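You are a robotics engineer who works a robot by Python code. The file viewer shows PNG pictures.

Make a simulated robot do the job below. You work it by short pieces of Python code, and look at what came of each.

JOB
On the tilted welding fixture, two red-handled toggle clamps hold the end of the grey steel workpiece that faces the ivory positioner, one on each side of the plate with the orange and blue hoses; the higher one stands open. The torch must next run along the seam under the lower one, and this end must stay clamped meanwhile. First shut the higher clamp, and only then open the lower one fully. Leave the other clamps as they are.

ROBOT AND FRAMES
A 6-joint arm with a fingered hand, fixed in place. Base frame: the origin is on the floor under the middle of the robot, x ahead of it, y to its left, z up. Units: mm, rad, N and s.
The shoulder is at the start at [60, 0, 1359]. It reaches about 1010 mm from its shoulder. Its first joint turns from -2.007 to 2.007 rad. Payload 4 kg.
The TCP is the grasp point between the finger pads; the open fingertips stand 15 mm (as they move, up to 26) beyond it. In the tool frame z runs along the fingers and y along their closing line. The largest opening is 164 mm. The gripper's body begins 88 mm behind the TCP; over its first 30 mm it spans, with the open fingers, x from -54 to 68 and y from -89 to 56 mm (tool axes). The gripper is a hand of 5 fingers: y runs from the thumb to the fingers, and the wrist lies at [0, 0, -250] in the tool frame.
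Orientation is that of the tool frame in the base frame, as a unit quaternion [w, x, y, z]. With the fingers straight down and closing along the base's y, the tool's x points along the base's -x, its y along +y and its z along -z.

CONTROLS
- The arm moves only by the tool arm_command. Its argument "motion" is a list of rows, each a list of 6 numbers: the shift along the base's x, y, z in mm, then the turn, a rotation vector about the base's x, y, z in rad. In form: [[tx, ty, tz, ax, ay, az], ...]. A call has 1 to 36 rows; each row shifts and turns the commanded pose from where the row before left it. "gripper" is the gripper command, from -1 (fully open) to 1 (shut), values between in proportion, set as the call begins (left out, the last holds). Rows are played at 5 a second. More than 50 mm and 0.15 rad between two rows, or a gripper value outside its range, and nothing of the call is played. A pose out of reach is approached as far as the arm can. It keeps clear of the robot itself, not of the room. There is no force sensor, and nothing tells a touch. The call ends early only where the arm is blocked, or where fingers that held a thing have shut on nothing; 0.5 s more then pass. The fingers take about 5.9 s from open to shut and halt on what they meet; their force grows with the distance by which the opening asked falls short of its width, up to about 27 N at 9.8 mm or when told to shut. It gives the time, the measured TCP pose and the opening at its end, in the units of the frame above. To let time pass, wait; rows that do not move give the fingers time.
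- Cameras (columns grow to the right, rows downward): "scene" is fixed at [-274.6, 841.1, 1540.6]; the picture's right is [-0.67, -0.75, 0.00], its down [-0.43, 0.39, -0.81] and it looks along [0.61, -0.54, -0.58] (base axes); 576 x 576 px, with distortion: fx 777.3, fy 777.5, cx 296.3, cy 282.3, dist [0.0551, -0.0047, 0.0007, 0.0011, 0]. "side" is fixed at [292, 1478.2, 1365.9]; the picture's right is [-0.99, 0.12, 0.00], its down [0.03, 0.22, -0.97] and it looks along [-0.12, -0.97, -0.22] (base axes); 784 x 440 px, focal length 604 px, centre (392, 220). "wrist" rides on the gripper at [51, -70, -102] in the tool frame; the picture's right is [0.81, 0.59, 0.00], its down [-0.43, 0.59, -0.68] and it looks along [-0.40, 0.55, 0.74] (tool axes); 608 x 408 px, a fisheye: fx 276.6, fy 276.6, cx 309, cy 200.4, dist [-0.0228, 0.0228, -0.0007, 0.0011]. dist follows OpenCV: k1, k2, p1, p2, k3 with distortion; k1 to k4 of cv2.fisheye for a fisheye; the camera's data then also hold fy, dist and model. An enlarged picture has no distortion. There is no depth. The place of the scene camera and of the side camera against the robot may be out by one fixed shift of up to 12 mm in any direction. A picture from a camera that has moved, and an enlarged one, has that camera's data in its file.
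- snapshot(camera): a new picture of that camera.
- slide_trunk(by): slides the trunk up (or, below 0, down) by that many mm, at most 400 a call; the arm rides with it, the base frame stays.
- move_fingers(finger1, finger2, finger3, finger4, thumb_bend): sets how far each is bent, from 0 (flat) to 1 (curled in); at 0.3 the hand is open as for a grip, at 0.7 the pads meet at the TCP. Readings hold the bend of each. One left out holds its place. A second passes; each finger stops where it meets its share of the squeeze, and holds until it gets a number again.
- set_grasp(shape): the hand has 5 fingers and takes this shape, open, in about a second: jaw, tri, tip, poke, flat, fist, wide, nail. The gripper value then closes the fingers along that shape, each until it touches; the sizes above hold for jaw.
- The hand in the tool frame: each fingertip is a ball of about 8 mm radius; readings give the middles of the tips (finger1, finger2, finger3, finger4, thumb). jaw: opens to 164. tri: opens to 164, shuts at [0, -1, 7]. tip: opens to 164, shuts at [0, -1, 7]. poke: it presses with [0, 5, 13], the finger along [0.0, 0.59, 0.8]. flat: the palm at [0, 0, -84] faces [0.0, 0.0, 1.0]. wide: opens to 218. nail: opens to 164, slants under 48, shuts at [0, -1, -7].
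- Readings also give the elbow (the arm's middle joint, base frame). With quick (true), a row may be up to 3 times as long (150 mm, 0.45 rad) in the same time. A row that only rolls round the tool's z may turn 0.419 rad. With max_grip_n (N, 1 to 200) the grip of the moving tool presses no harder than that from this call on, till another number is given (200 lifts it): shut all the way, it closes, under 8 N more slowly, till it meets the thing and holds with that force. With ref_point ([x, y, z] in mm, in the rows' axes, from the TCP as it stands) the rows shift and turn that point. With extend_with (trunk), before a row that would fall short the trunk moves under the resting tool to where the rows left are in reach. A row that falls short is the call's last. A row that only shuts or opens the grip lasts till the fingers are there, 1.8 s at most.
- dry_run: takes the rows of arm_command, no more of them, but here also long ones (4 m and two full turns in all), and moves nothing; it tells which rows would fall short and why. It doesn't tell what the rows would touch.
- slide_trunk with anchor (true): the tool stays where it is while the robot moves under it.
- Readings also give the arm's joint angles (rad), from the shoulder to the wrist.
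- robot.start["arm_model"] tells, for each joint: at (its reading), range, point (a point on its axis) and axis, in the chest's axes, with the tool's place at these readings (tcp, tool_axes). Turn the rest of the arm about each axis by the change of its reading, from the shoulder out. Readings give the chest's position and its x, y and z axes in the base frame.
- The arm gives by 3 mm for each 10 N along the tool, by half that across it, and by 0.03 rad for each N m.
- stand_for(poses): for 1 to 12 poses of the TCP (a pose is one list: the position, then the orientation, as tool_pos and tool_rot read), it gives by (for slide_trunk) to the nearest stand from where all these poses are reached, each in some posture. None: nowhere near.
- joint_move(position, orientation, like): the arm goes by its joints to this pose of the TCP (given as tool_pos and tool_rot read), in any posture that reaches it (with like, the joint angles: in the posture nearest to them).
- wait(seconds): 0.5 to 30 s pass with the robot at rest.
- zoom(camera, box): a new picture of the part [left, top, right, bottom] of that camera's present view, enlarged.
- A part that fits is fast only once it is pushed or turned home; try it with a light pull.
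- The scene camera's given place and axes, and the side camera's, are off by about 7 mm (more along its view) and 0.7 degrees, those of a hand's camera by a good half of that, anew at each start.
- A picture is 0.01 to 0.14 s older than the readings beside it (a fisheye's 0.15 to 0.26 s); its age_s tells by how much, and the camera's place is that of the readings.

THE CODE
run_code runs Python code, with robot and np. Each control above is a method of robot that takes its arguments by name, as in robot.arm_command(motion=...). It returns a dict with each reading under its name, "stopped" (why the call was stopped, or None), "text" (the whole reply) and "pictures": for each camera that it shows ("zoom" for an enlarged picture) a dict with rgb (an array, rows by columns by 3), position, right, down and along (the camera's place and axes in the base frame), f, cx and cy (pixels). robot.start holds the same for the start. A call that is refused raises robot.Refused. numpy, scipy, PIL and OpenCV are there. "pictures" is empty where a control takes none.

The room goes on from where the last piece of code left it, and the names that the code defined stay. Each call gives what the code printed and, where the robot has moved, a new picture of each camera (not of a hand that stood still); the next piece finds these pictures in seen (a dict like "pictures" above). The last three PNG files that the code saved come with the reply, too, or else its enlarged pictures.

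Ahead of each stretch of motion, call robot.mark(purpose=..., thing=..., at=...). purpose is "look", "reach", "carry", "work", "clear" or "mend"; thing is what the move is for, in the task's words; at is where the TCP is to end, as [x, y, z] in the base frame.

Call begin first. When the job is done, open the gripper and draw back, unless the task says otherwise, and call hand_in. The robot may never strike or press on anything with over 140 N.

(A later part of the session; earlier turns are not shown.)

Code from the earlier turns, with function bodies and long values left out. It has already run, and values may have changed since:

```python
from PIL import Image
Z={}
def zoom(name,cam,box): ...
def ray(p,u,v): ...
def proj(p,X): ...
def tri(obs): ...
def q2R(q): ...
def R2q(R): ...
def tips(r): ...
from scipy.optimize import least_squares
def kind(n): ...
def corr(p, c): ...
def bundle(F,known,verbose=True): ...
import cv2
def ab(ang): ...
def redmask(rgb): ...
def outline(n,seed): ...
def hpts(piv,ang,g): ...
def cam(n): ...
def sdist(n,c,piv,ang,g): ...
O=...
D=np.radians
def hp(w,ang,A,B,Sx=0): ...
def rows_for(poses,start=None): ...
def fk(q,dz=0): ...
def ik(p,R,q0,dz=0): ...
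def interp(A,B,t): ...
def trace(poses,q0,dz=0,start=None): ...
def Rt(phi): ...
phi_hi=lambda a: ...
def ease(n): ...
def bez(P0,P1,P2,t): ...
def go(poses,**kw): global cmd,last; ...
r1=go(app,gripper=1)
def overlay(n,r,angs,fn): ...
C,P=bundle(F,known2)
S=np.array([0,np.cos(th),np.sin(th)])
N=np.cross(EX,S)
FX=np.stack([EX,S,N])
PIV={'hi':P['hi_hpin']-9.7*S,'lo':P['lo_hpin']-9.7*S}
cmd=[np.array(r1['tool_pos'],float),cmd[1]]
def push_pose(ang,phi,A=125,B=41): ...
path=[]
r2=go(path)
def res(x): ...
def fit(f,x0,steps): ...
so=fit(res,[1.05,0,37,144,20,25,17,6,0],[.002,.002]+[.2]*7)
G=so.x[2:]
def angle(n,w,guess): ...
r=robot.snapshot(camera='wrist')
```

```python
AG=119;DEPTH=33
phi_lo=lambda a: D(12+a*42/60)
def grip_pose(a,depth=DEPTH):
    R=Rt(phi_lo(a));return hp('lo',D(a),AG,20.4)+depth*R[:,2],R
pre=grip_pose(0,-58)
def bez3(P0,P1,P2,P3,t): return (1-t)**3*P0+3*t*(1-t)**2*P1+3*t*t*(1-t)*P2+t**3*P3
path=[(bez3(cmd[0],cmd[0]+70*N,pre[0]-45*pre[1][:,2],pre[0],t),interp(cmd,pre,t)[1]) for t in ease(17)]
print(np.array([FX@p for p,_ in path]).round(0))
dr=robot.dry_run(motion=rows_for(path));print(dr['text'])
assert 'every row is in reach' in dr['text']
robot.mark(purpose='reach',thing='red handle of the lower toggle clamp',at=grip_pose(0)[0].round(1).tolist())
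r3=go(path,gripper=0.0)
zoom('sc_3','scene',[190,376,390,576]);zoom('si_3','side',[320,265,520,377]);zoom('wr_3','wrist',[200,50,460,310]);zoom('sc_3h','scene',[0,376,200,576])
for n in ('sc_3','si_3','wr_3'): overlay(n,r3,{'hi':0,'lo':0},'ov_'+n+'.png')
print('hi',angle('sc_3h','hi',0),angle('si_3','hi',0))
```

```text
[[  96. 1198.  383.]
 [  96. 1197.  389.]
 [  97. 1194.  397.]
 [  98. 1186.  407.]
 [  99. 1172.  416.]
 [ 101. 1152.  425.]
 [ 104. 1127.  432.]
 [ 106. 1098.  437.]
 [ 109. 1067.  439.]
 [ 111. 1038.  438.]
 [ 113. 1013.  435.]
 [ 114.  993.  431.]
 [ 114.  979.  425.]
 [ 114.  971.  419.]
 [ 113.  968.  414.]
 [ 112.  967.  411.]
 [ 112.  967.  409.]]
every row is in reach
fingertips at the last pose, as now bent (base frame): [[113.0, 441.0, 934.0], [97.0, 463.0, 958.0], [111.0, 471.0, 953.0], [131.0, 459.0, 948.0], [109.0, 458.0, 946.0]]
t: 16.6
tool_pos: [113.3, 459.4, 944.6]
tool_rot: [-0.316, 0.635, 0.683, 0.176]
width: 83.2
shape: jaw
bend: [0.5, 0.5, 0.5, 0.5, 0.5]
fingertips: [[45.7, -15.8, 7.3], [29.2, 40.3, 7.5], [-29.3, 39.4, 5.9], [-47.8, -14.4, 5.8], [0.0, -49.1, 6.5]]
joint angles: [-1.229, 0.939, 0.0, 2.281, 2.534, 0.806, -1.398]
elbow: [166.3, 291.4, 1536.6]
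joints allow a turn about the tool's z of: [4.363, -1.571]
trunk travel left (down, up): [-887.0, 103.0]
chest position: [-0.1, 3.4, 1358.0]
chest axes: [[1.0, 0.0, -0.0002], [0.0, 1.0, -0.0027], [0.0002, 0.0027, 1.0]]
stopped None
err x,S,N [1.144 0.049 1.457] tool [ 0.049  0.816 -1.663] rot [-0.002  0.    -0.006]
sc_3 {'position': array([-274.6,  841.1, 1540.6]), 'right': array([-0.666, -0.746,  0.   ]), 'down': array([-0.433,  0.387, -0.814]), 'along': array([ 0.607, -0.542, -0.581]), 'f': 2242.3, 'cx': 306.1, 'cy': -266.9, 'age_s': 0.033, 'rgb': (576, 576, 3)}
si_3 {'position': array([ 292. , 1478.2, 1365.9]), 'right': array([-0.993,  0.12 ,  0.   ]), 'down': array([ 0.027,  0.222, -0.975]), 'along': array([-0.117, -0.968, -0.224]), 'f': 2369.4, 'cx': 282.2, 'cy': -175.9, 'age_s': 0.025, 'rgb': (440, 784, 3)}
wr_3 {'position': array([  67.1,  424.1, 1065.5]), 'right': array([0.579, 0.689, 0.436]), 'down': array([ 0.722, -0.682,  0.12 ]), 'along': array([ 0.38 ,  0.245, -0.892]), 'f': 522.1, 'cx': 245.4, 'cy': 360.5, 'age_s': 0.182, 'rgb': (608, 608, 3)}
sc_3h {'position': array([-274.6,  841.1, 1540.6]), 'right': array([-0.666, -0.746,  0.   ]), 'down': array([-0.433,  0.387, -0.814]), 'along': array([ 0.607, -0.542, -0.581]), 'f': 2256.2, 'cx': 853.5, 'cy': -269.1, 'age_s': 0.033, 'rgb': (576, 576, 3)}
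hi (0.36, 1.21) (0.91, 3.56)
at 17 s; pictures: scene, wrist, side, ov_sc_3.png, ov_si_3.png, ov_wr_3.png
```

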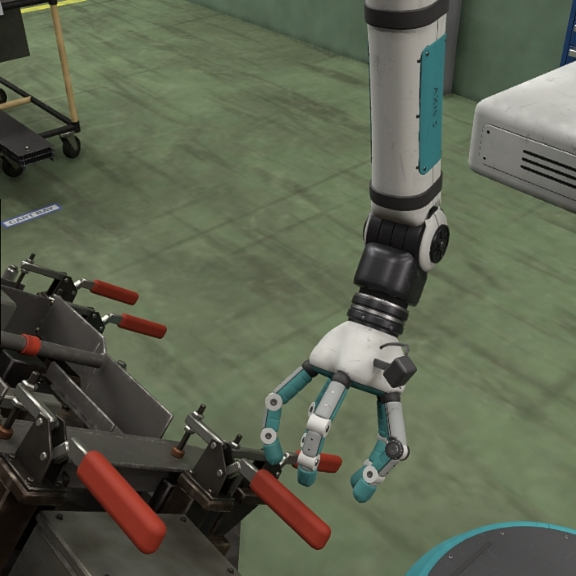

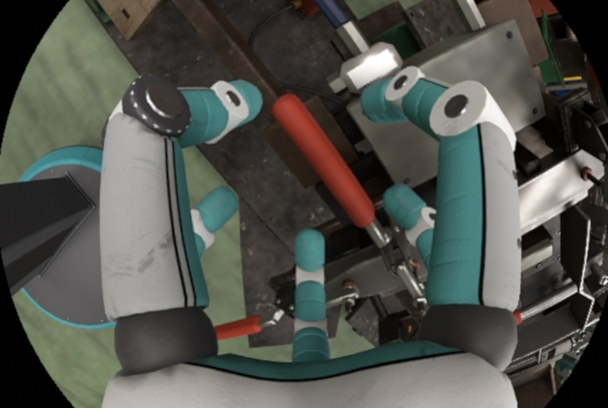

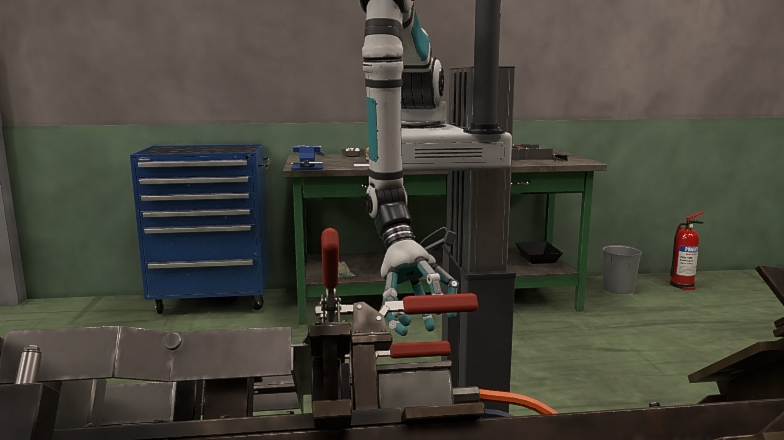

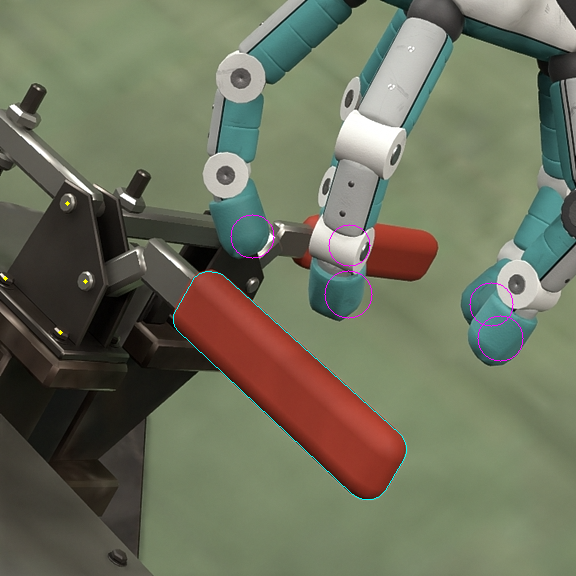

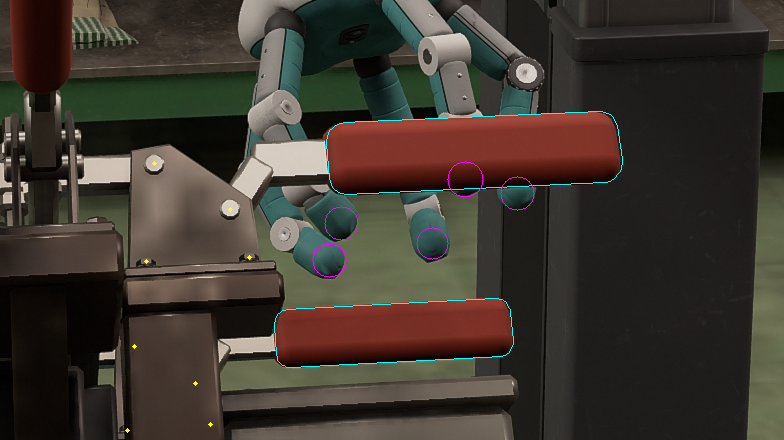

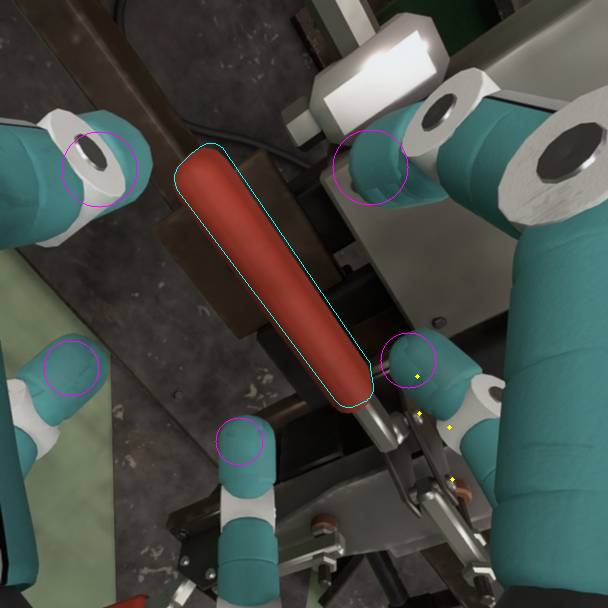

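```python
cmd=[np.array(r3['tool_pos'],float),cmd[1]]
PIV['lo']=PIV['lo']-0.4*S
DEPTH=17;AG=120
def grip_pose(a,depth=None):
    R=Rt(phi_lo(a));return hp('lo',D(a),AG,20.4)+(DEPTH if depth is None else depth)*R[:,2],R
g0=grip_pose(0)
r4=go([interp(cmd,g0,t) for t in ease(7)])
assert r4['stopped'] is None and np.linalg.norm(np.array(r4['tool_pos'])-g0[0])<5
r5=go([g0]*7,gripper=1)
zoom('sc_5','scene',[220,406,390,576]);zoom('si_5','side',[350,290,500,374]);zoom('wr_5','wrist',[180,60,460,340])
```

```text
t: 18.4
tool_pos: [95.6, 509.6, 886.1]
tool_rot: [-0.316, 0.634, 0.683, 0.176]
width: 83.2
shape: jaw
bend: [0.5, 0.5, 0.5, 0.5, 0.5]
fingertips: [[45.7, -15.8, 7.3], [29.2, 40.3, 7.5], [-29.3, 39.4, 5.9], [-47.8, -14.4, 5.8], [0.0, -49.1, 6.5]]
joint angles: [-1.321, 1.119, 0.0, 2.063, 2.602, 0.778, -1.363]
elbow: [141.3, 325.3, 1475.4]
joints allow a turn about the tool's z of: [4.363, -1.571]
trunk travel left (down, up): [-887.0, 103.0]
chest position: [-0.3, 3.8, 1358.0]
chest axes: [[1.0, 0.0, -0.0001], [0.0, 1.0, -0.0029], [0.0001, 0.0029, 1.0]]
stopped None
err x,S,N [ 0.037 -0.107 -2.267] tool [-0.107  0.507  2.209] rot [-0.002  0.001 -0.004]
t: 23.7
tool_pos: [92.4, 510.9, 886.1]
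tool_rot: [-0.316, 0.635, 0.683, 0.176]
width: 20.6
shape: jaw
bend: [0.69, 0.71, 0.71, 0.71, 0.62]
fingertips: [[0.7, -8.0, 8.3], [1.0, 1.9, 6.6], [-7.7, 5.6, 3.1], [-6.9, -5.4, 6.1], [0.6, -19.7, 2.9]]
joint angles: [-1.33, 1.121, 0.0, 2.063, 2.609, 0.78, -1.361]
elbow: [141.4, 324.8, 1473.6]
joints allow a turn about the tool's z of: [4.363, -1.571]
trunk travel left (down, up): [-887.0, 103.0]
chest position: [-1.0, 5.3, 1358.9]
chest axes: [[1.0, 0.0001, 0.001], [-0.0001, 1.0, -0.0034], [-0.001, 0.0034, 1.0]]
stopped None
err x,S,N [-3.163  0.873 -3.12 ] tool [ 0.873 -2.445  3.71 ] rot [-0.002  0.    -0.006]
sc_5 {'position': array([-274.6,  841.1, 1540.6]), 'right': array([-0.666, -0.746,  0.   ]), 'down': array([-0.433,  0.387, -0.814]), 'along': array([ 0.607, -0.542, -0.581]), 'f': 2640.0, 'cx': 258.6, 'cy': -415.9, 'age_s': 0.044, 'rgb': (576, 576, 3)}
si_5 {'position': array([ 292. , 1478.2, 1365.9]), 'right': array([-0.993,  0.12 ,  0.   ]), 'down': array([ 0.027,  0.222, -0.975]), 'along': array([-0.117, -0.968, -0.224]), 'f': 3159.2, 'cx': 219.5, 'cy': -365.4, 'age_s': 0.037, 'rgb': (440, 784, 3)}
wr_5 {'position': array([  43.1,  474.1, 1007. ]), 'right': array([0.58 , 0.689, 0.434]), 'down': array([ 0.721, -0.682,  0.121]), 'along': array([ 0.38 ,  0.243, -0.893]), 'f': 481.2, 'cx': 275.1, 'cy': 305.0, 'age_s': 0.194, 'rgb': (608, 608, 3)}
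at 24 s; pictures: scene, wrist, side, 047_zoom.png, 048_zoom.png, 049_zoom.png
```

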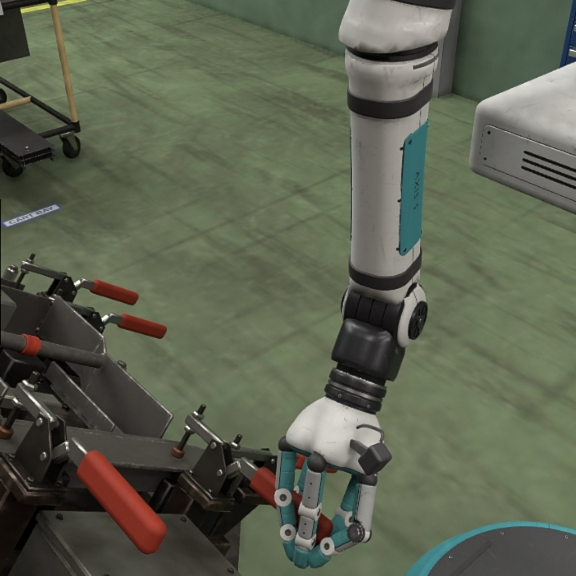

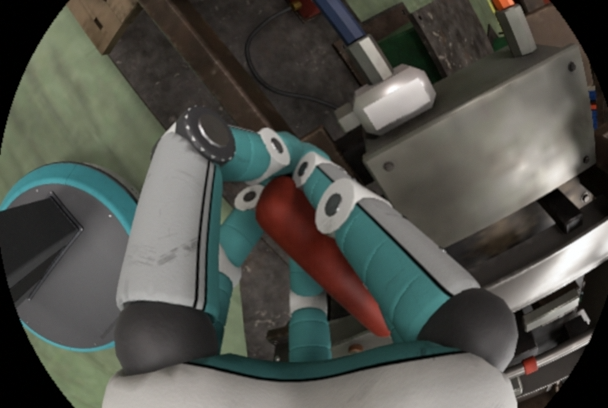

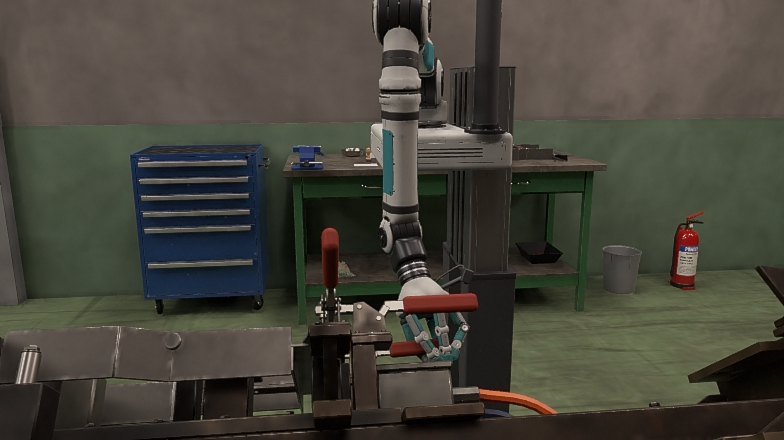

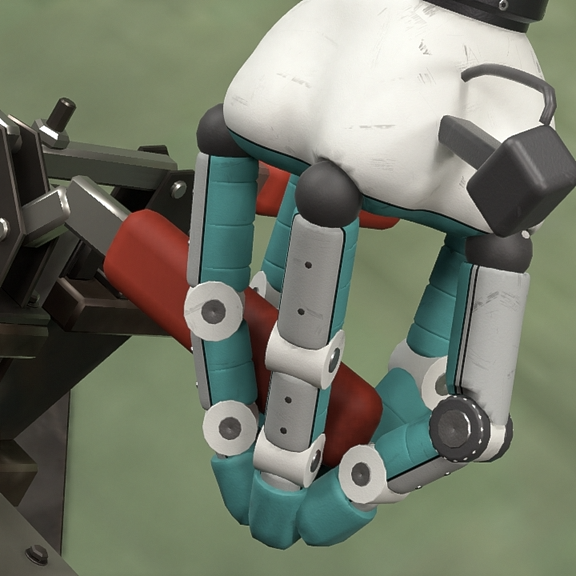

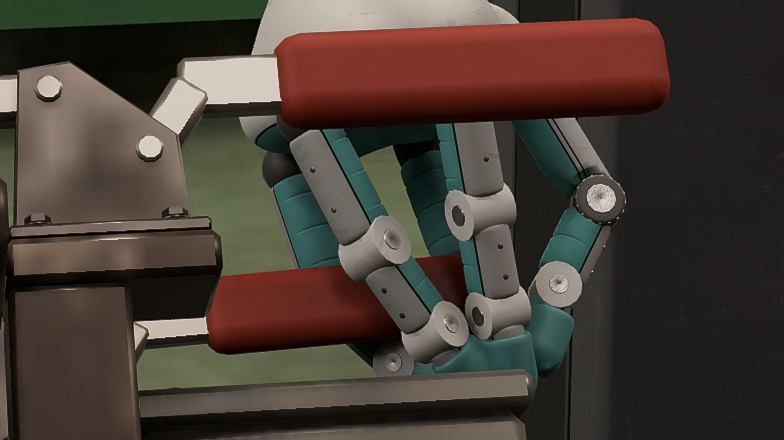

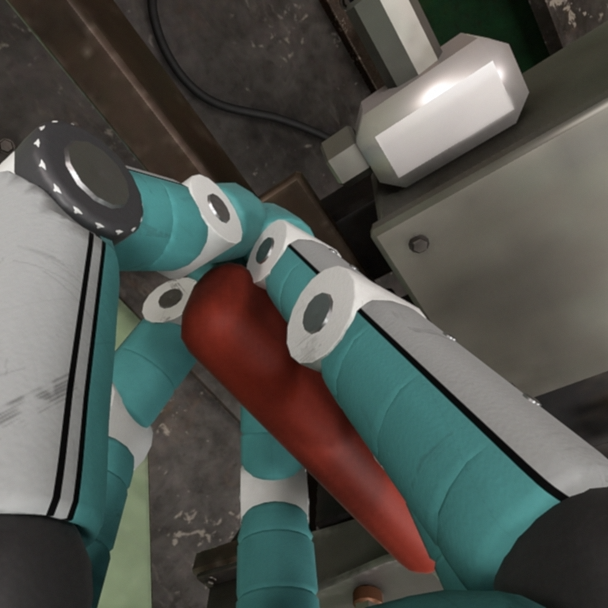

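```python
path=[grip_pose(60*t) for t in ease(20)]
dr=robot.dry_run(motion=rows_for(path));assert 'every row is in reach' in dr['text']
robot.mark(purpose='work',thing='red handle of the lower toggle clamp: swing it fully open',at=path[-1][0].round(1).tolist())
r6=go(path)
zoom('sc_6','scene',[170,330,370,530]);zoom('si_6','side',[310,260,490,361]);zoom('wr_6','wrist',[200,80,480,360])
try: print('lo',angle('sc_6','lo',58))
except Exception as e: print(e)
for n in ('sc_6','si_6','wr_6'): overlay(n,r6,{'hi':0,'lo':D(59.6)},'ov_'+n+'.png')
```

```text
t: 28.2
tool_pos: [151.6, 447.8, 960.1]
tool_rot: [-0.521, 0.479, 0.702, -0.085]
width: 18.5
shape: jaw
bend: [0.69, 0.69, 0.71, 0.71, 0.63]
fingertips: [[1.4, -7.1, 8.7], [2.7, 2.2, 8.6], [-6.9, 4.9, 3.5], [-6.9, -5.4, 6.1], [-0.5, -16.9, 2.4]]
joint angles: [-0.862, 1.171, 0.0, 1.777, 1.216, 1.175, -0.611]
elbow: [281.8, 258.7, 1460.6]
joints allow a turn about the tool's z of: [3.491, -2.269]
trunk travel left (down, up): [-887.0, 103.0]
chest position: [-2.5, 6.9, 1359.2]
chest axes: [[1.0, 0.0004, 0.0018], [-0.0004, 1.0, -0.0043], [-0.0018, 0.0043, 1.0]]
stopped None
err x,S,N [-11.411   1.879  -6.234] tool [ 1.879 -1.664 12.896] rot [-0.01   0.005 -0.001]
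sc_6 {'position': array([-274.6,  841.1, 1540.6]), 'right': array([-0.666, -0.746,  0.   ]), 'down': array([-0.433,  0.387, -0.814]), 'along': array([ 0.607, -0.542, -0.581]), 'f': 2241.4, 'cx': 363.6, 'cy': -135.5, 'age_s': 0.029, 'rgb': (576, 576, 3)}
si_6 {'position': array([ 292. , 1478.2, 1365.9]), 'right': array([-0.993,  0.12 ,  0.   ]), 'down': array([ 0.027,  0.222, -0.975]), 'along': array([-0.117, -0.968, -0.224]), 'f': 2632.7, 'cx': 357.2, 'cy': -174.2, 'age_s': 0.055, 'rgb': (440, 784, 3)}
wr_6 {'position': array([ 193.4,  409.7, 1081.9]), 'right': array([0.343, 0.925, 0.164]), 'down': array([ 0.898, -0.272, -0.347]), 'along': array([-0.276,  0.266, -0.923]), 'f': 459.6, 'cx': 222.6, 'cy': 251.4, 'age_s': 0.178, 'rgb': (608, 608, 3)}
lo (59.99, 1.0)
at 28 s; pictures: scene, wrist, side, ov_sc_6.png, ov_si_6.png, ov_wr_6.png
```

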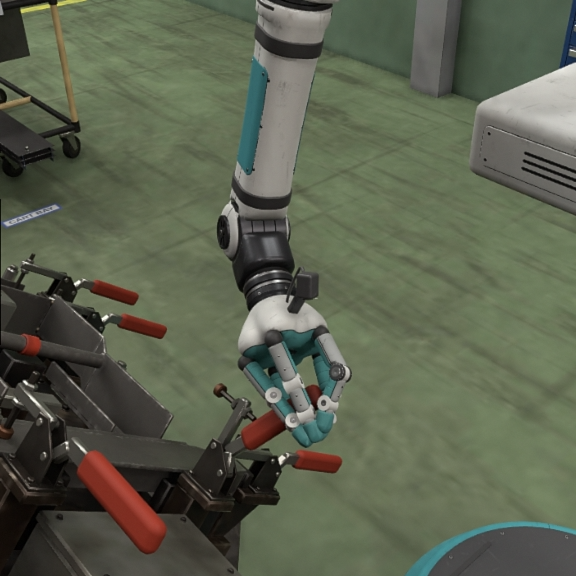

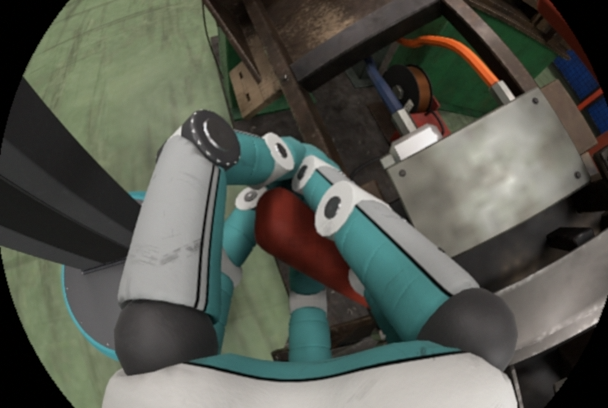

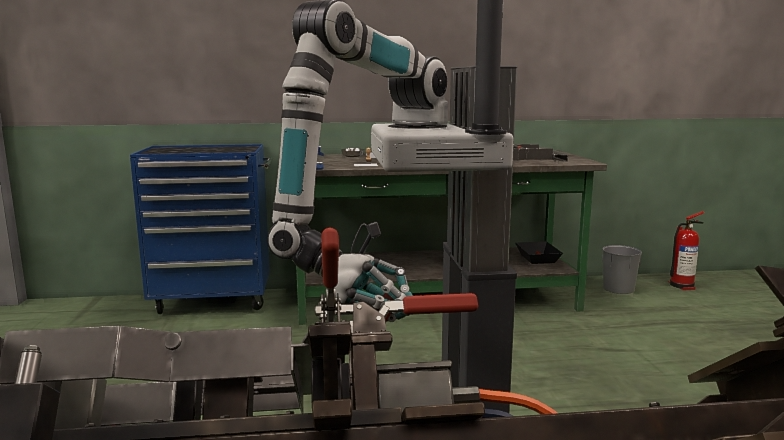

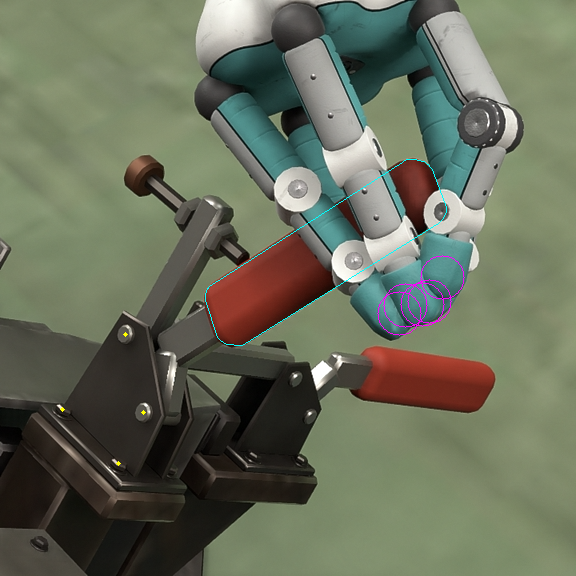

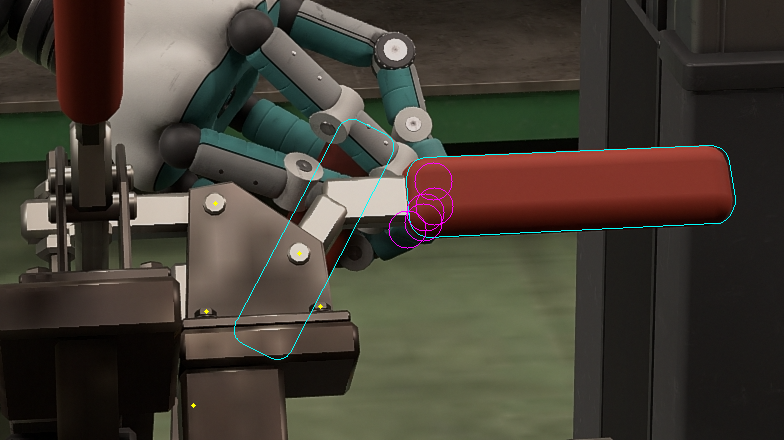

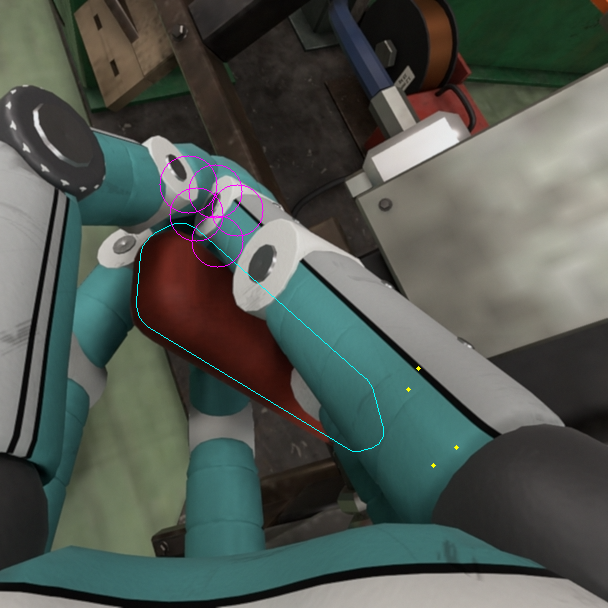

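```python
end=(hp('lo',D(60),195,115),Rt(D(45)))
a60,b60=ab(D(60))
robot.mark(purpose='clear',thing='red handle of the lower toggle clamp',at=end[0].round(1).tolist())
r7=go([tuple(cmd)]*2,gripper=0.0)
ft=np.array(r7['fingertips']);assert np.linalg.norm(ft[:,:2],axis=1).min()>42
path=[(bez(cmd[0],cmd[0]+70*b60+20*a60,end[0],t),interp(cmd,end,t*t)[1]) for t in ease(14)]
dr=robot.dry_run(motion=rows_for(path));print(dr['text']);assert 'every row is in reach' in dr['text']
r8=go(path,gripper=-1)
zoom('sc_8l','scene',[170,340,370,540]);zoom('sc_8h','scene',[0,376,200,576]);zoom('si_8','side',[290,220,530,355])
print('lo',angle('sc_8l','lo',58),'hi',angle('sc_8h','hi',0),angle('si_8','hi',0))
```

```text
t: 31.1
tool_pos: [164.1, 443.7, 961.7]
tool_rot: [-0.52, 0.479, 0.703, -0.081]
width: 82.3
shape: jaw
bend: [0.5, 0.5, 0.5, 0.5, 0.5]
fingertips: [[46.2, -15.8, 6.1], [29.0, 40.3, 7.1], [-29.0, 40.6, 5.0], [-46.3, -14.7, 7.1], [0.7, -48.4, 6.2]]
joint angles: [-0.846, 1.162, 0.0, 1.773, 1.203, 1.173, -0.607]
elbow: [285.4, 251.5, 1463.9]
joints allow a turn about the tool's z of: [3.491, -2.269]
trunk travel left (down, up): [-887.0, 103.0]
chest position: [1.4, 2.8, 1359.5]
chest axes: [[1.0, 0.0, -0.001], [0.0, 1.0, -0.0026], [0.001, 0.0026, 1.0]]
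stopped None
err x,S,N [ 1.089 -0.162 -2.335] tool [-0.162  2.529  0.492] rot [-0.005 -0.001  0.001]
every row is in reach
fingertips at the last pose, as now bent (base frame): [[207.0, 394.0, 1090.0], [246.0, 406.0, 1050.0], [246.0, 363.0, 1011.0], [206.0, 325.0, 1029.0], [182.0, 344.0, 1077.0]]
t: 34.3
tool_pos: [223.5, 363.0, 1054.9]
tool_rot: [-0.484, 0.515, 0.707, -0.026]
width: 163.9
shape: jaw
bend: [0.29, 0.3, 0.3, 0.29, 0.3]
fingertips: [[85.5, -28.0, 7.0], [52.6, 72.4, 6.4], [-53.1, 73.4, 7.5], [-85.6, -28.9, 7.3], [-0.2, -90.6, 6.8]]
joint angles: [-0.625, 0.819, 0.0, 2.086, 1.084, 1.112, -0.642]
elbow: [289.5, 167.3, 1570.8]
joints allow a turn about the tool's z of: [3.665, -2.269]
trunk travel left (down, up): [-887.0, 103.0]
chest position: [1.8, 3.3, 1359.9]
chest axes: [[1.0, 0.0, -0.0012], [0.0, 1.0, -0.0021], [0.0012, 0.0021, 1.0]]
stopped None
err x,S,N [ 2.31   0.179 -1.297] tool [ 0.179  2.55  -0.716] rot [0.001 0.006 0.001]
sc_8l {'position': array([-274.6,  841.1, 1540.6]), 'right': array([-0.666, -0.746,  0.   ]), 'down': array([-0.433,  0.387, -0.814]), 'along': array([ 0.607, -0.542, -0.581]), 'f': 2241.4, 'cx': 363.6, 'cy': -164.0, 'age_s': 0.037, 'rgb': (576, 576, 3)}
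sc_8h {'position': array([-274.6,  841.1, 1540.6]), 'right': array([-0.666, -0.746,  0.   ]), 'down': array([-0.433,  0.387, -0.814]), 'along': array([ 0.607, -0.542, -0.581]), 'f': 2256.2, 'cx': 853.5, 'cy': -269.1, 'age_s': 0.037, 'rgb': (576, 576, 3)}
si_8 {'position': array([ 292. , 1478.2, 1365.9]), 'right': array([-0.993,  0.12 ,  0.   ]), 'down': array([ 0.027,  0.222, -0.975]), 'along': array([-0.117, -0.968, -0.224]), 'f': 1970.0, 'cx': 333.3, 'cy': -0.0, 'age_s': 0.029, 'rgb': (440, 784, 3)}
lo (59.81, 0.37) hi (0.48, 1.54) (1.04, 2.22)
at 34 s; pictures: scene, wrist, side, 060_zoom.png, 061_zoom.png, 062_zoom.png
```

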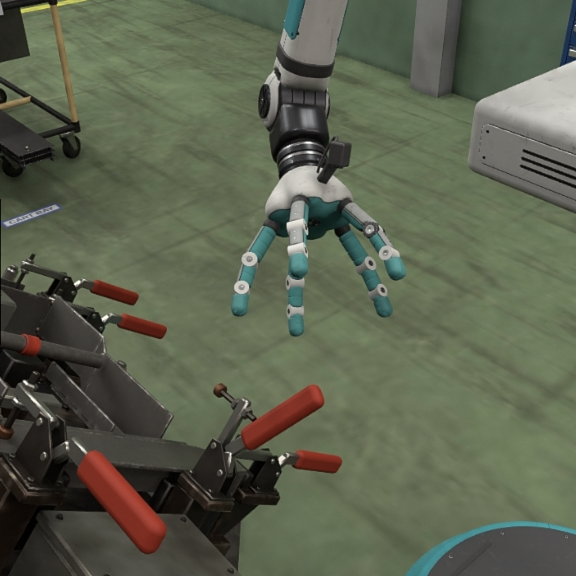

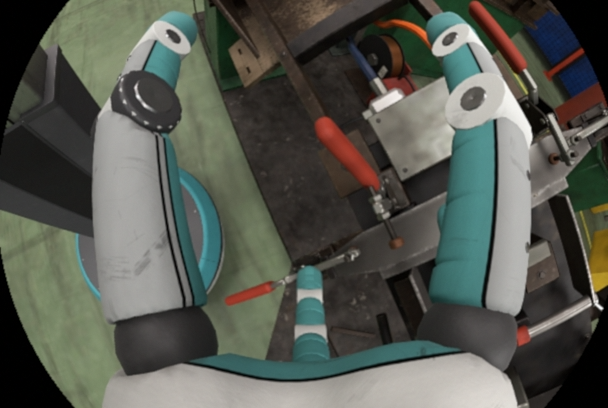

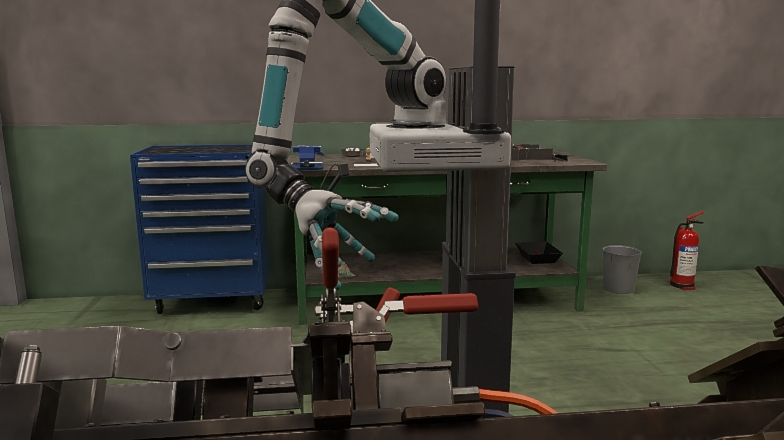

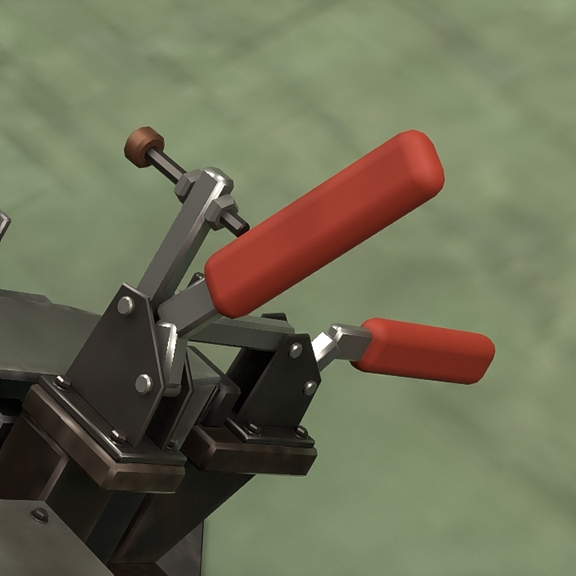

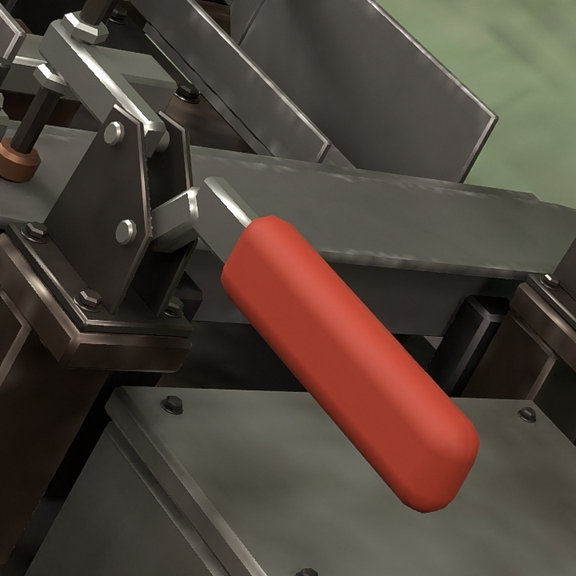

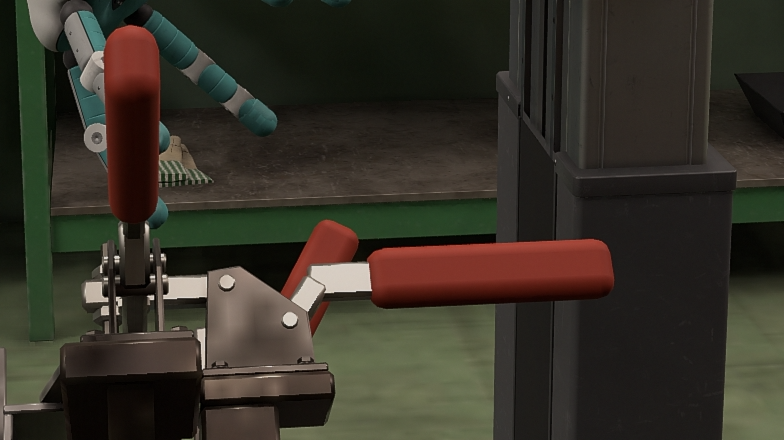

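```python
boxes={'si_2':[320,250,500,351],'si_2b':[340,285,490,369],'si_3':[320,265,520,377],'si_5':[350,290,500,374],'si_6':[310,260,490,361],'sc_3h':[0,376,200,576],'sc_2':[0,346,230,576]}
def shift(A,B,c,h):
    u,v=[int(x) for x in c];sl=(slice(max(v-h,0),v+h),slice(max(u-h,0),u+h))
    f=lambda I: cv2.GaussianBlur((I[...,0].astype(np.float32)-I[...,1])/(I.sum(2).astype(np.float32)+30),(0,0),1.0)[sl]
    W=np.eye(2,3,dtype=np.float32)
    cc,W=cv2.findTransformECC(f(A),f(B),W,cv2.MOTION_TRANSLATION);return W[:,2].round(2),round(cc,3)
for n,b in boxes.items():
    p=robot.zoom(camera='side' if n[:2]=='si' else 'scene',box=b)['pictures']['zoom'];Z[n+'_now']=p
    c=proj(cam(n),hp('hi',0,140,14));per=proj(cam(n),hp('hi',D(1),140,14))-c
    print(n,shift(Z[n]['rgb'],p['rgb'],c,40),'px per deg',per.round(1),angle(n,'hi',0),angle(n+'_now','hi',0))
Image.fromarray(np.vstack([Z['si_2b']['rgb'][:220],Z['si_2b_now']['rgb'][:220]])).save('cmp.png')
p=zoom('sc_pad','scene',[0,365,100,465]);Image.fromarray(p['rgb']).save('pad.png')
```

```text
si_2 (array([-0.08, -0.18], dtype=float32), 0.999) px per deg [-1.9 -7. ] (0.88, 3.61) (1.01, 3.16)
si_2b (array([-0.04, -0.22], dtype=float32), 0.999) px per deg [-2.2 -8.4] (0.87, 4.49) (0.94, 4.21)
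si_3 (array([-0.  , -0.08], dtype=float32), 0.999) px per deg [-1.7 -6.3] (0.91, 3.56) (0.97, 2.93)
si_5 (array([-0.  , -0.08], dtype=float32), 1.0) px per deg [-2.2 -8.4] (0.79, 4.51) (0.92, 4.07)
si_6 (array([-0.02,  0.  ], dtype=float32), 1.0) px per deg [-1.9 -7. ] (0.91, 3.36) (0.95, 3.41)
sc_3h (array([ 0.73, -0.45], dtype=float32), 0.995) px per deg [ 3.9 -8.6] (0.36, 1.21) (0.49, 1.54)
sc_2 (array([ 0.71, -0.43], dtype=float32), 0.994) px per deg [ 3.4 -7.5] (0.16, 0.98) (0.49, 1.46)
sc_pad {'position': array([-274.6,  841.1, 1540.6]), 'right': array([-0.666, -0.746,  0.   ]), 'down': array([-0.433,  0.387, -0.814]), 'along': array([ 0.607, -0.542, -0.581]), 'f': 4501.3, 'cx': 1703.7, 'cy': -474.8, 'age_s': 0.037, 'rgb': (576, 576, 3)}
at 34 s; pictures: cmp.png, pad.png
```

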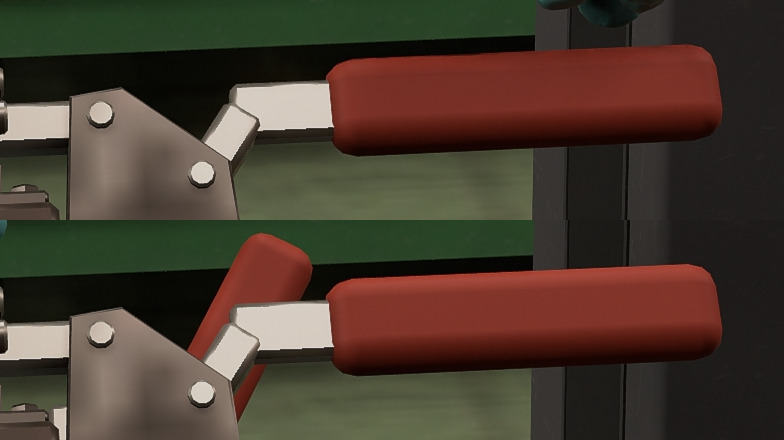

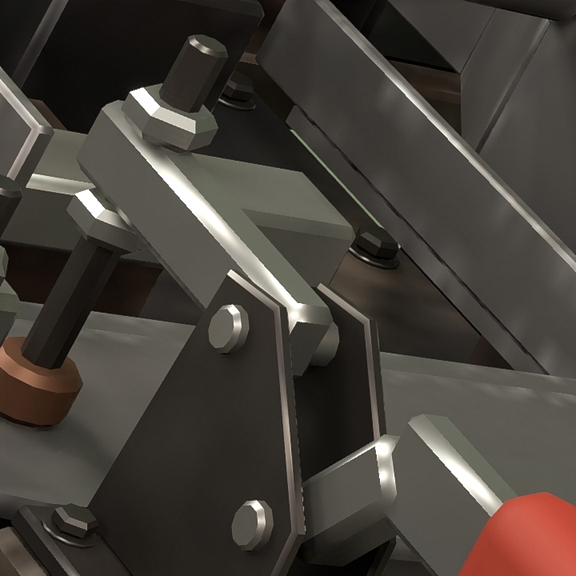

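Request:
hand_in()

```text
Handed in.
```

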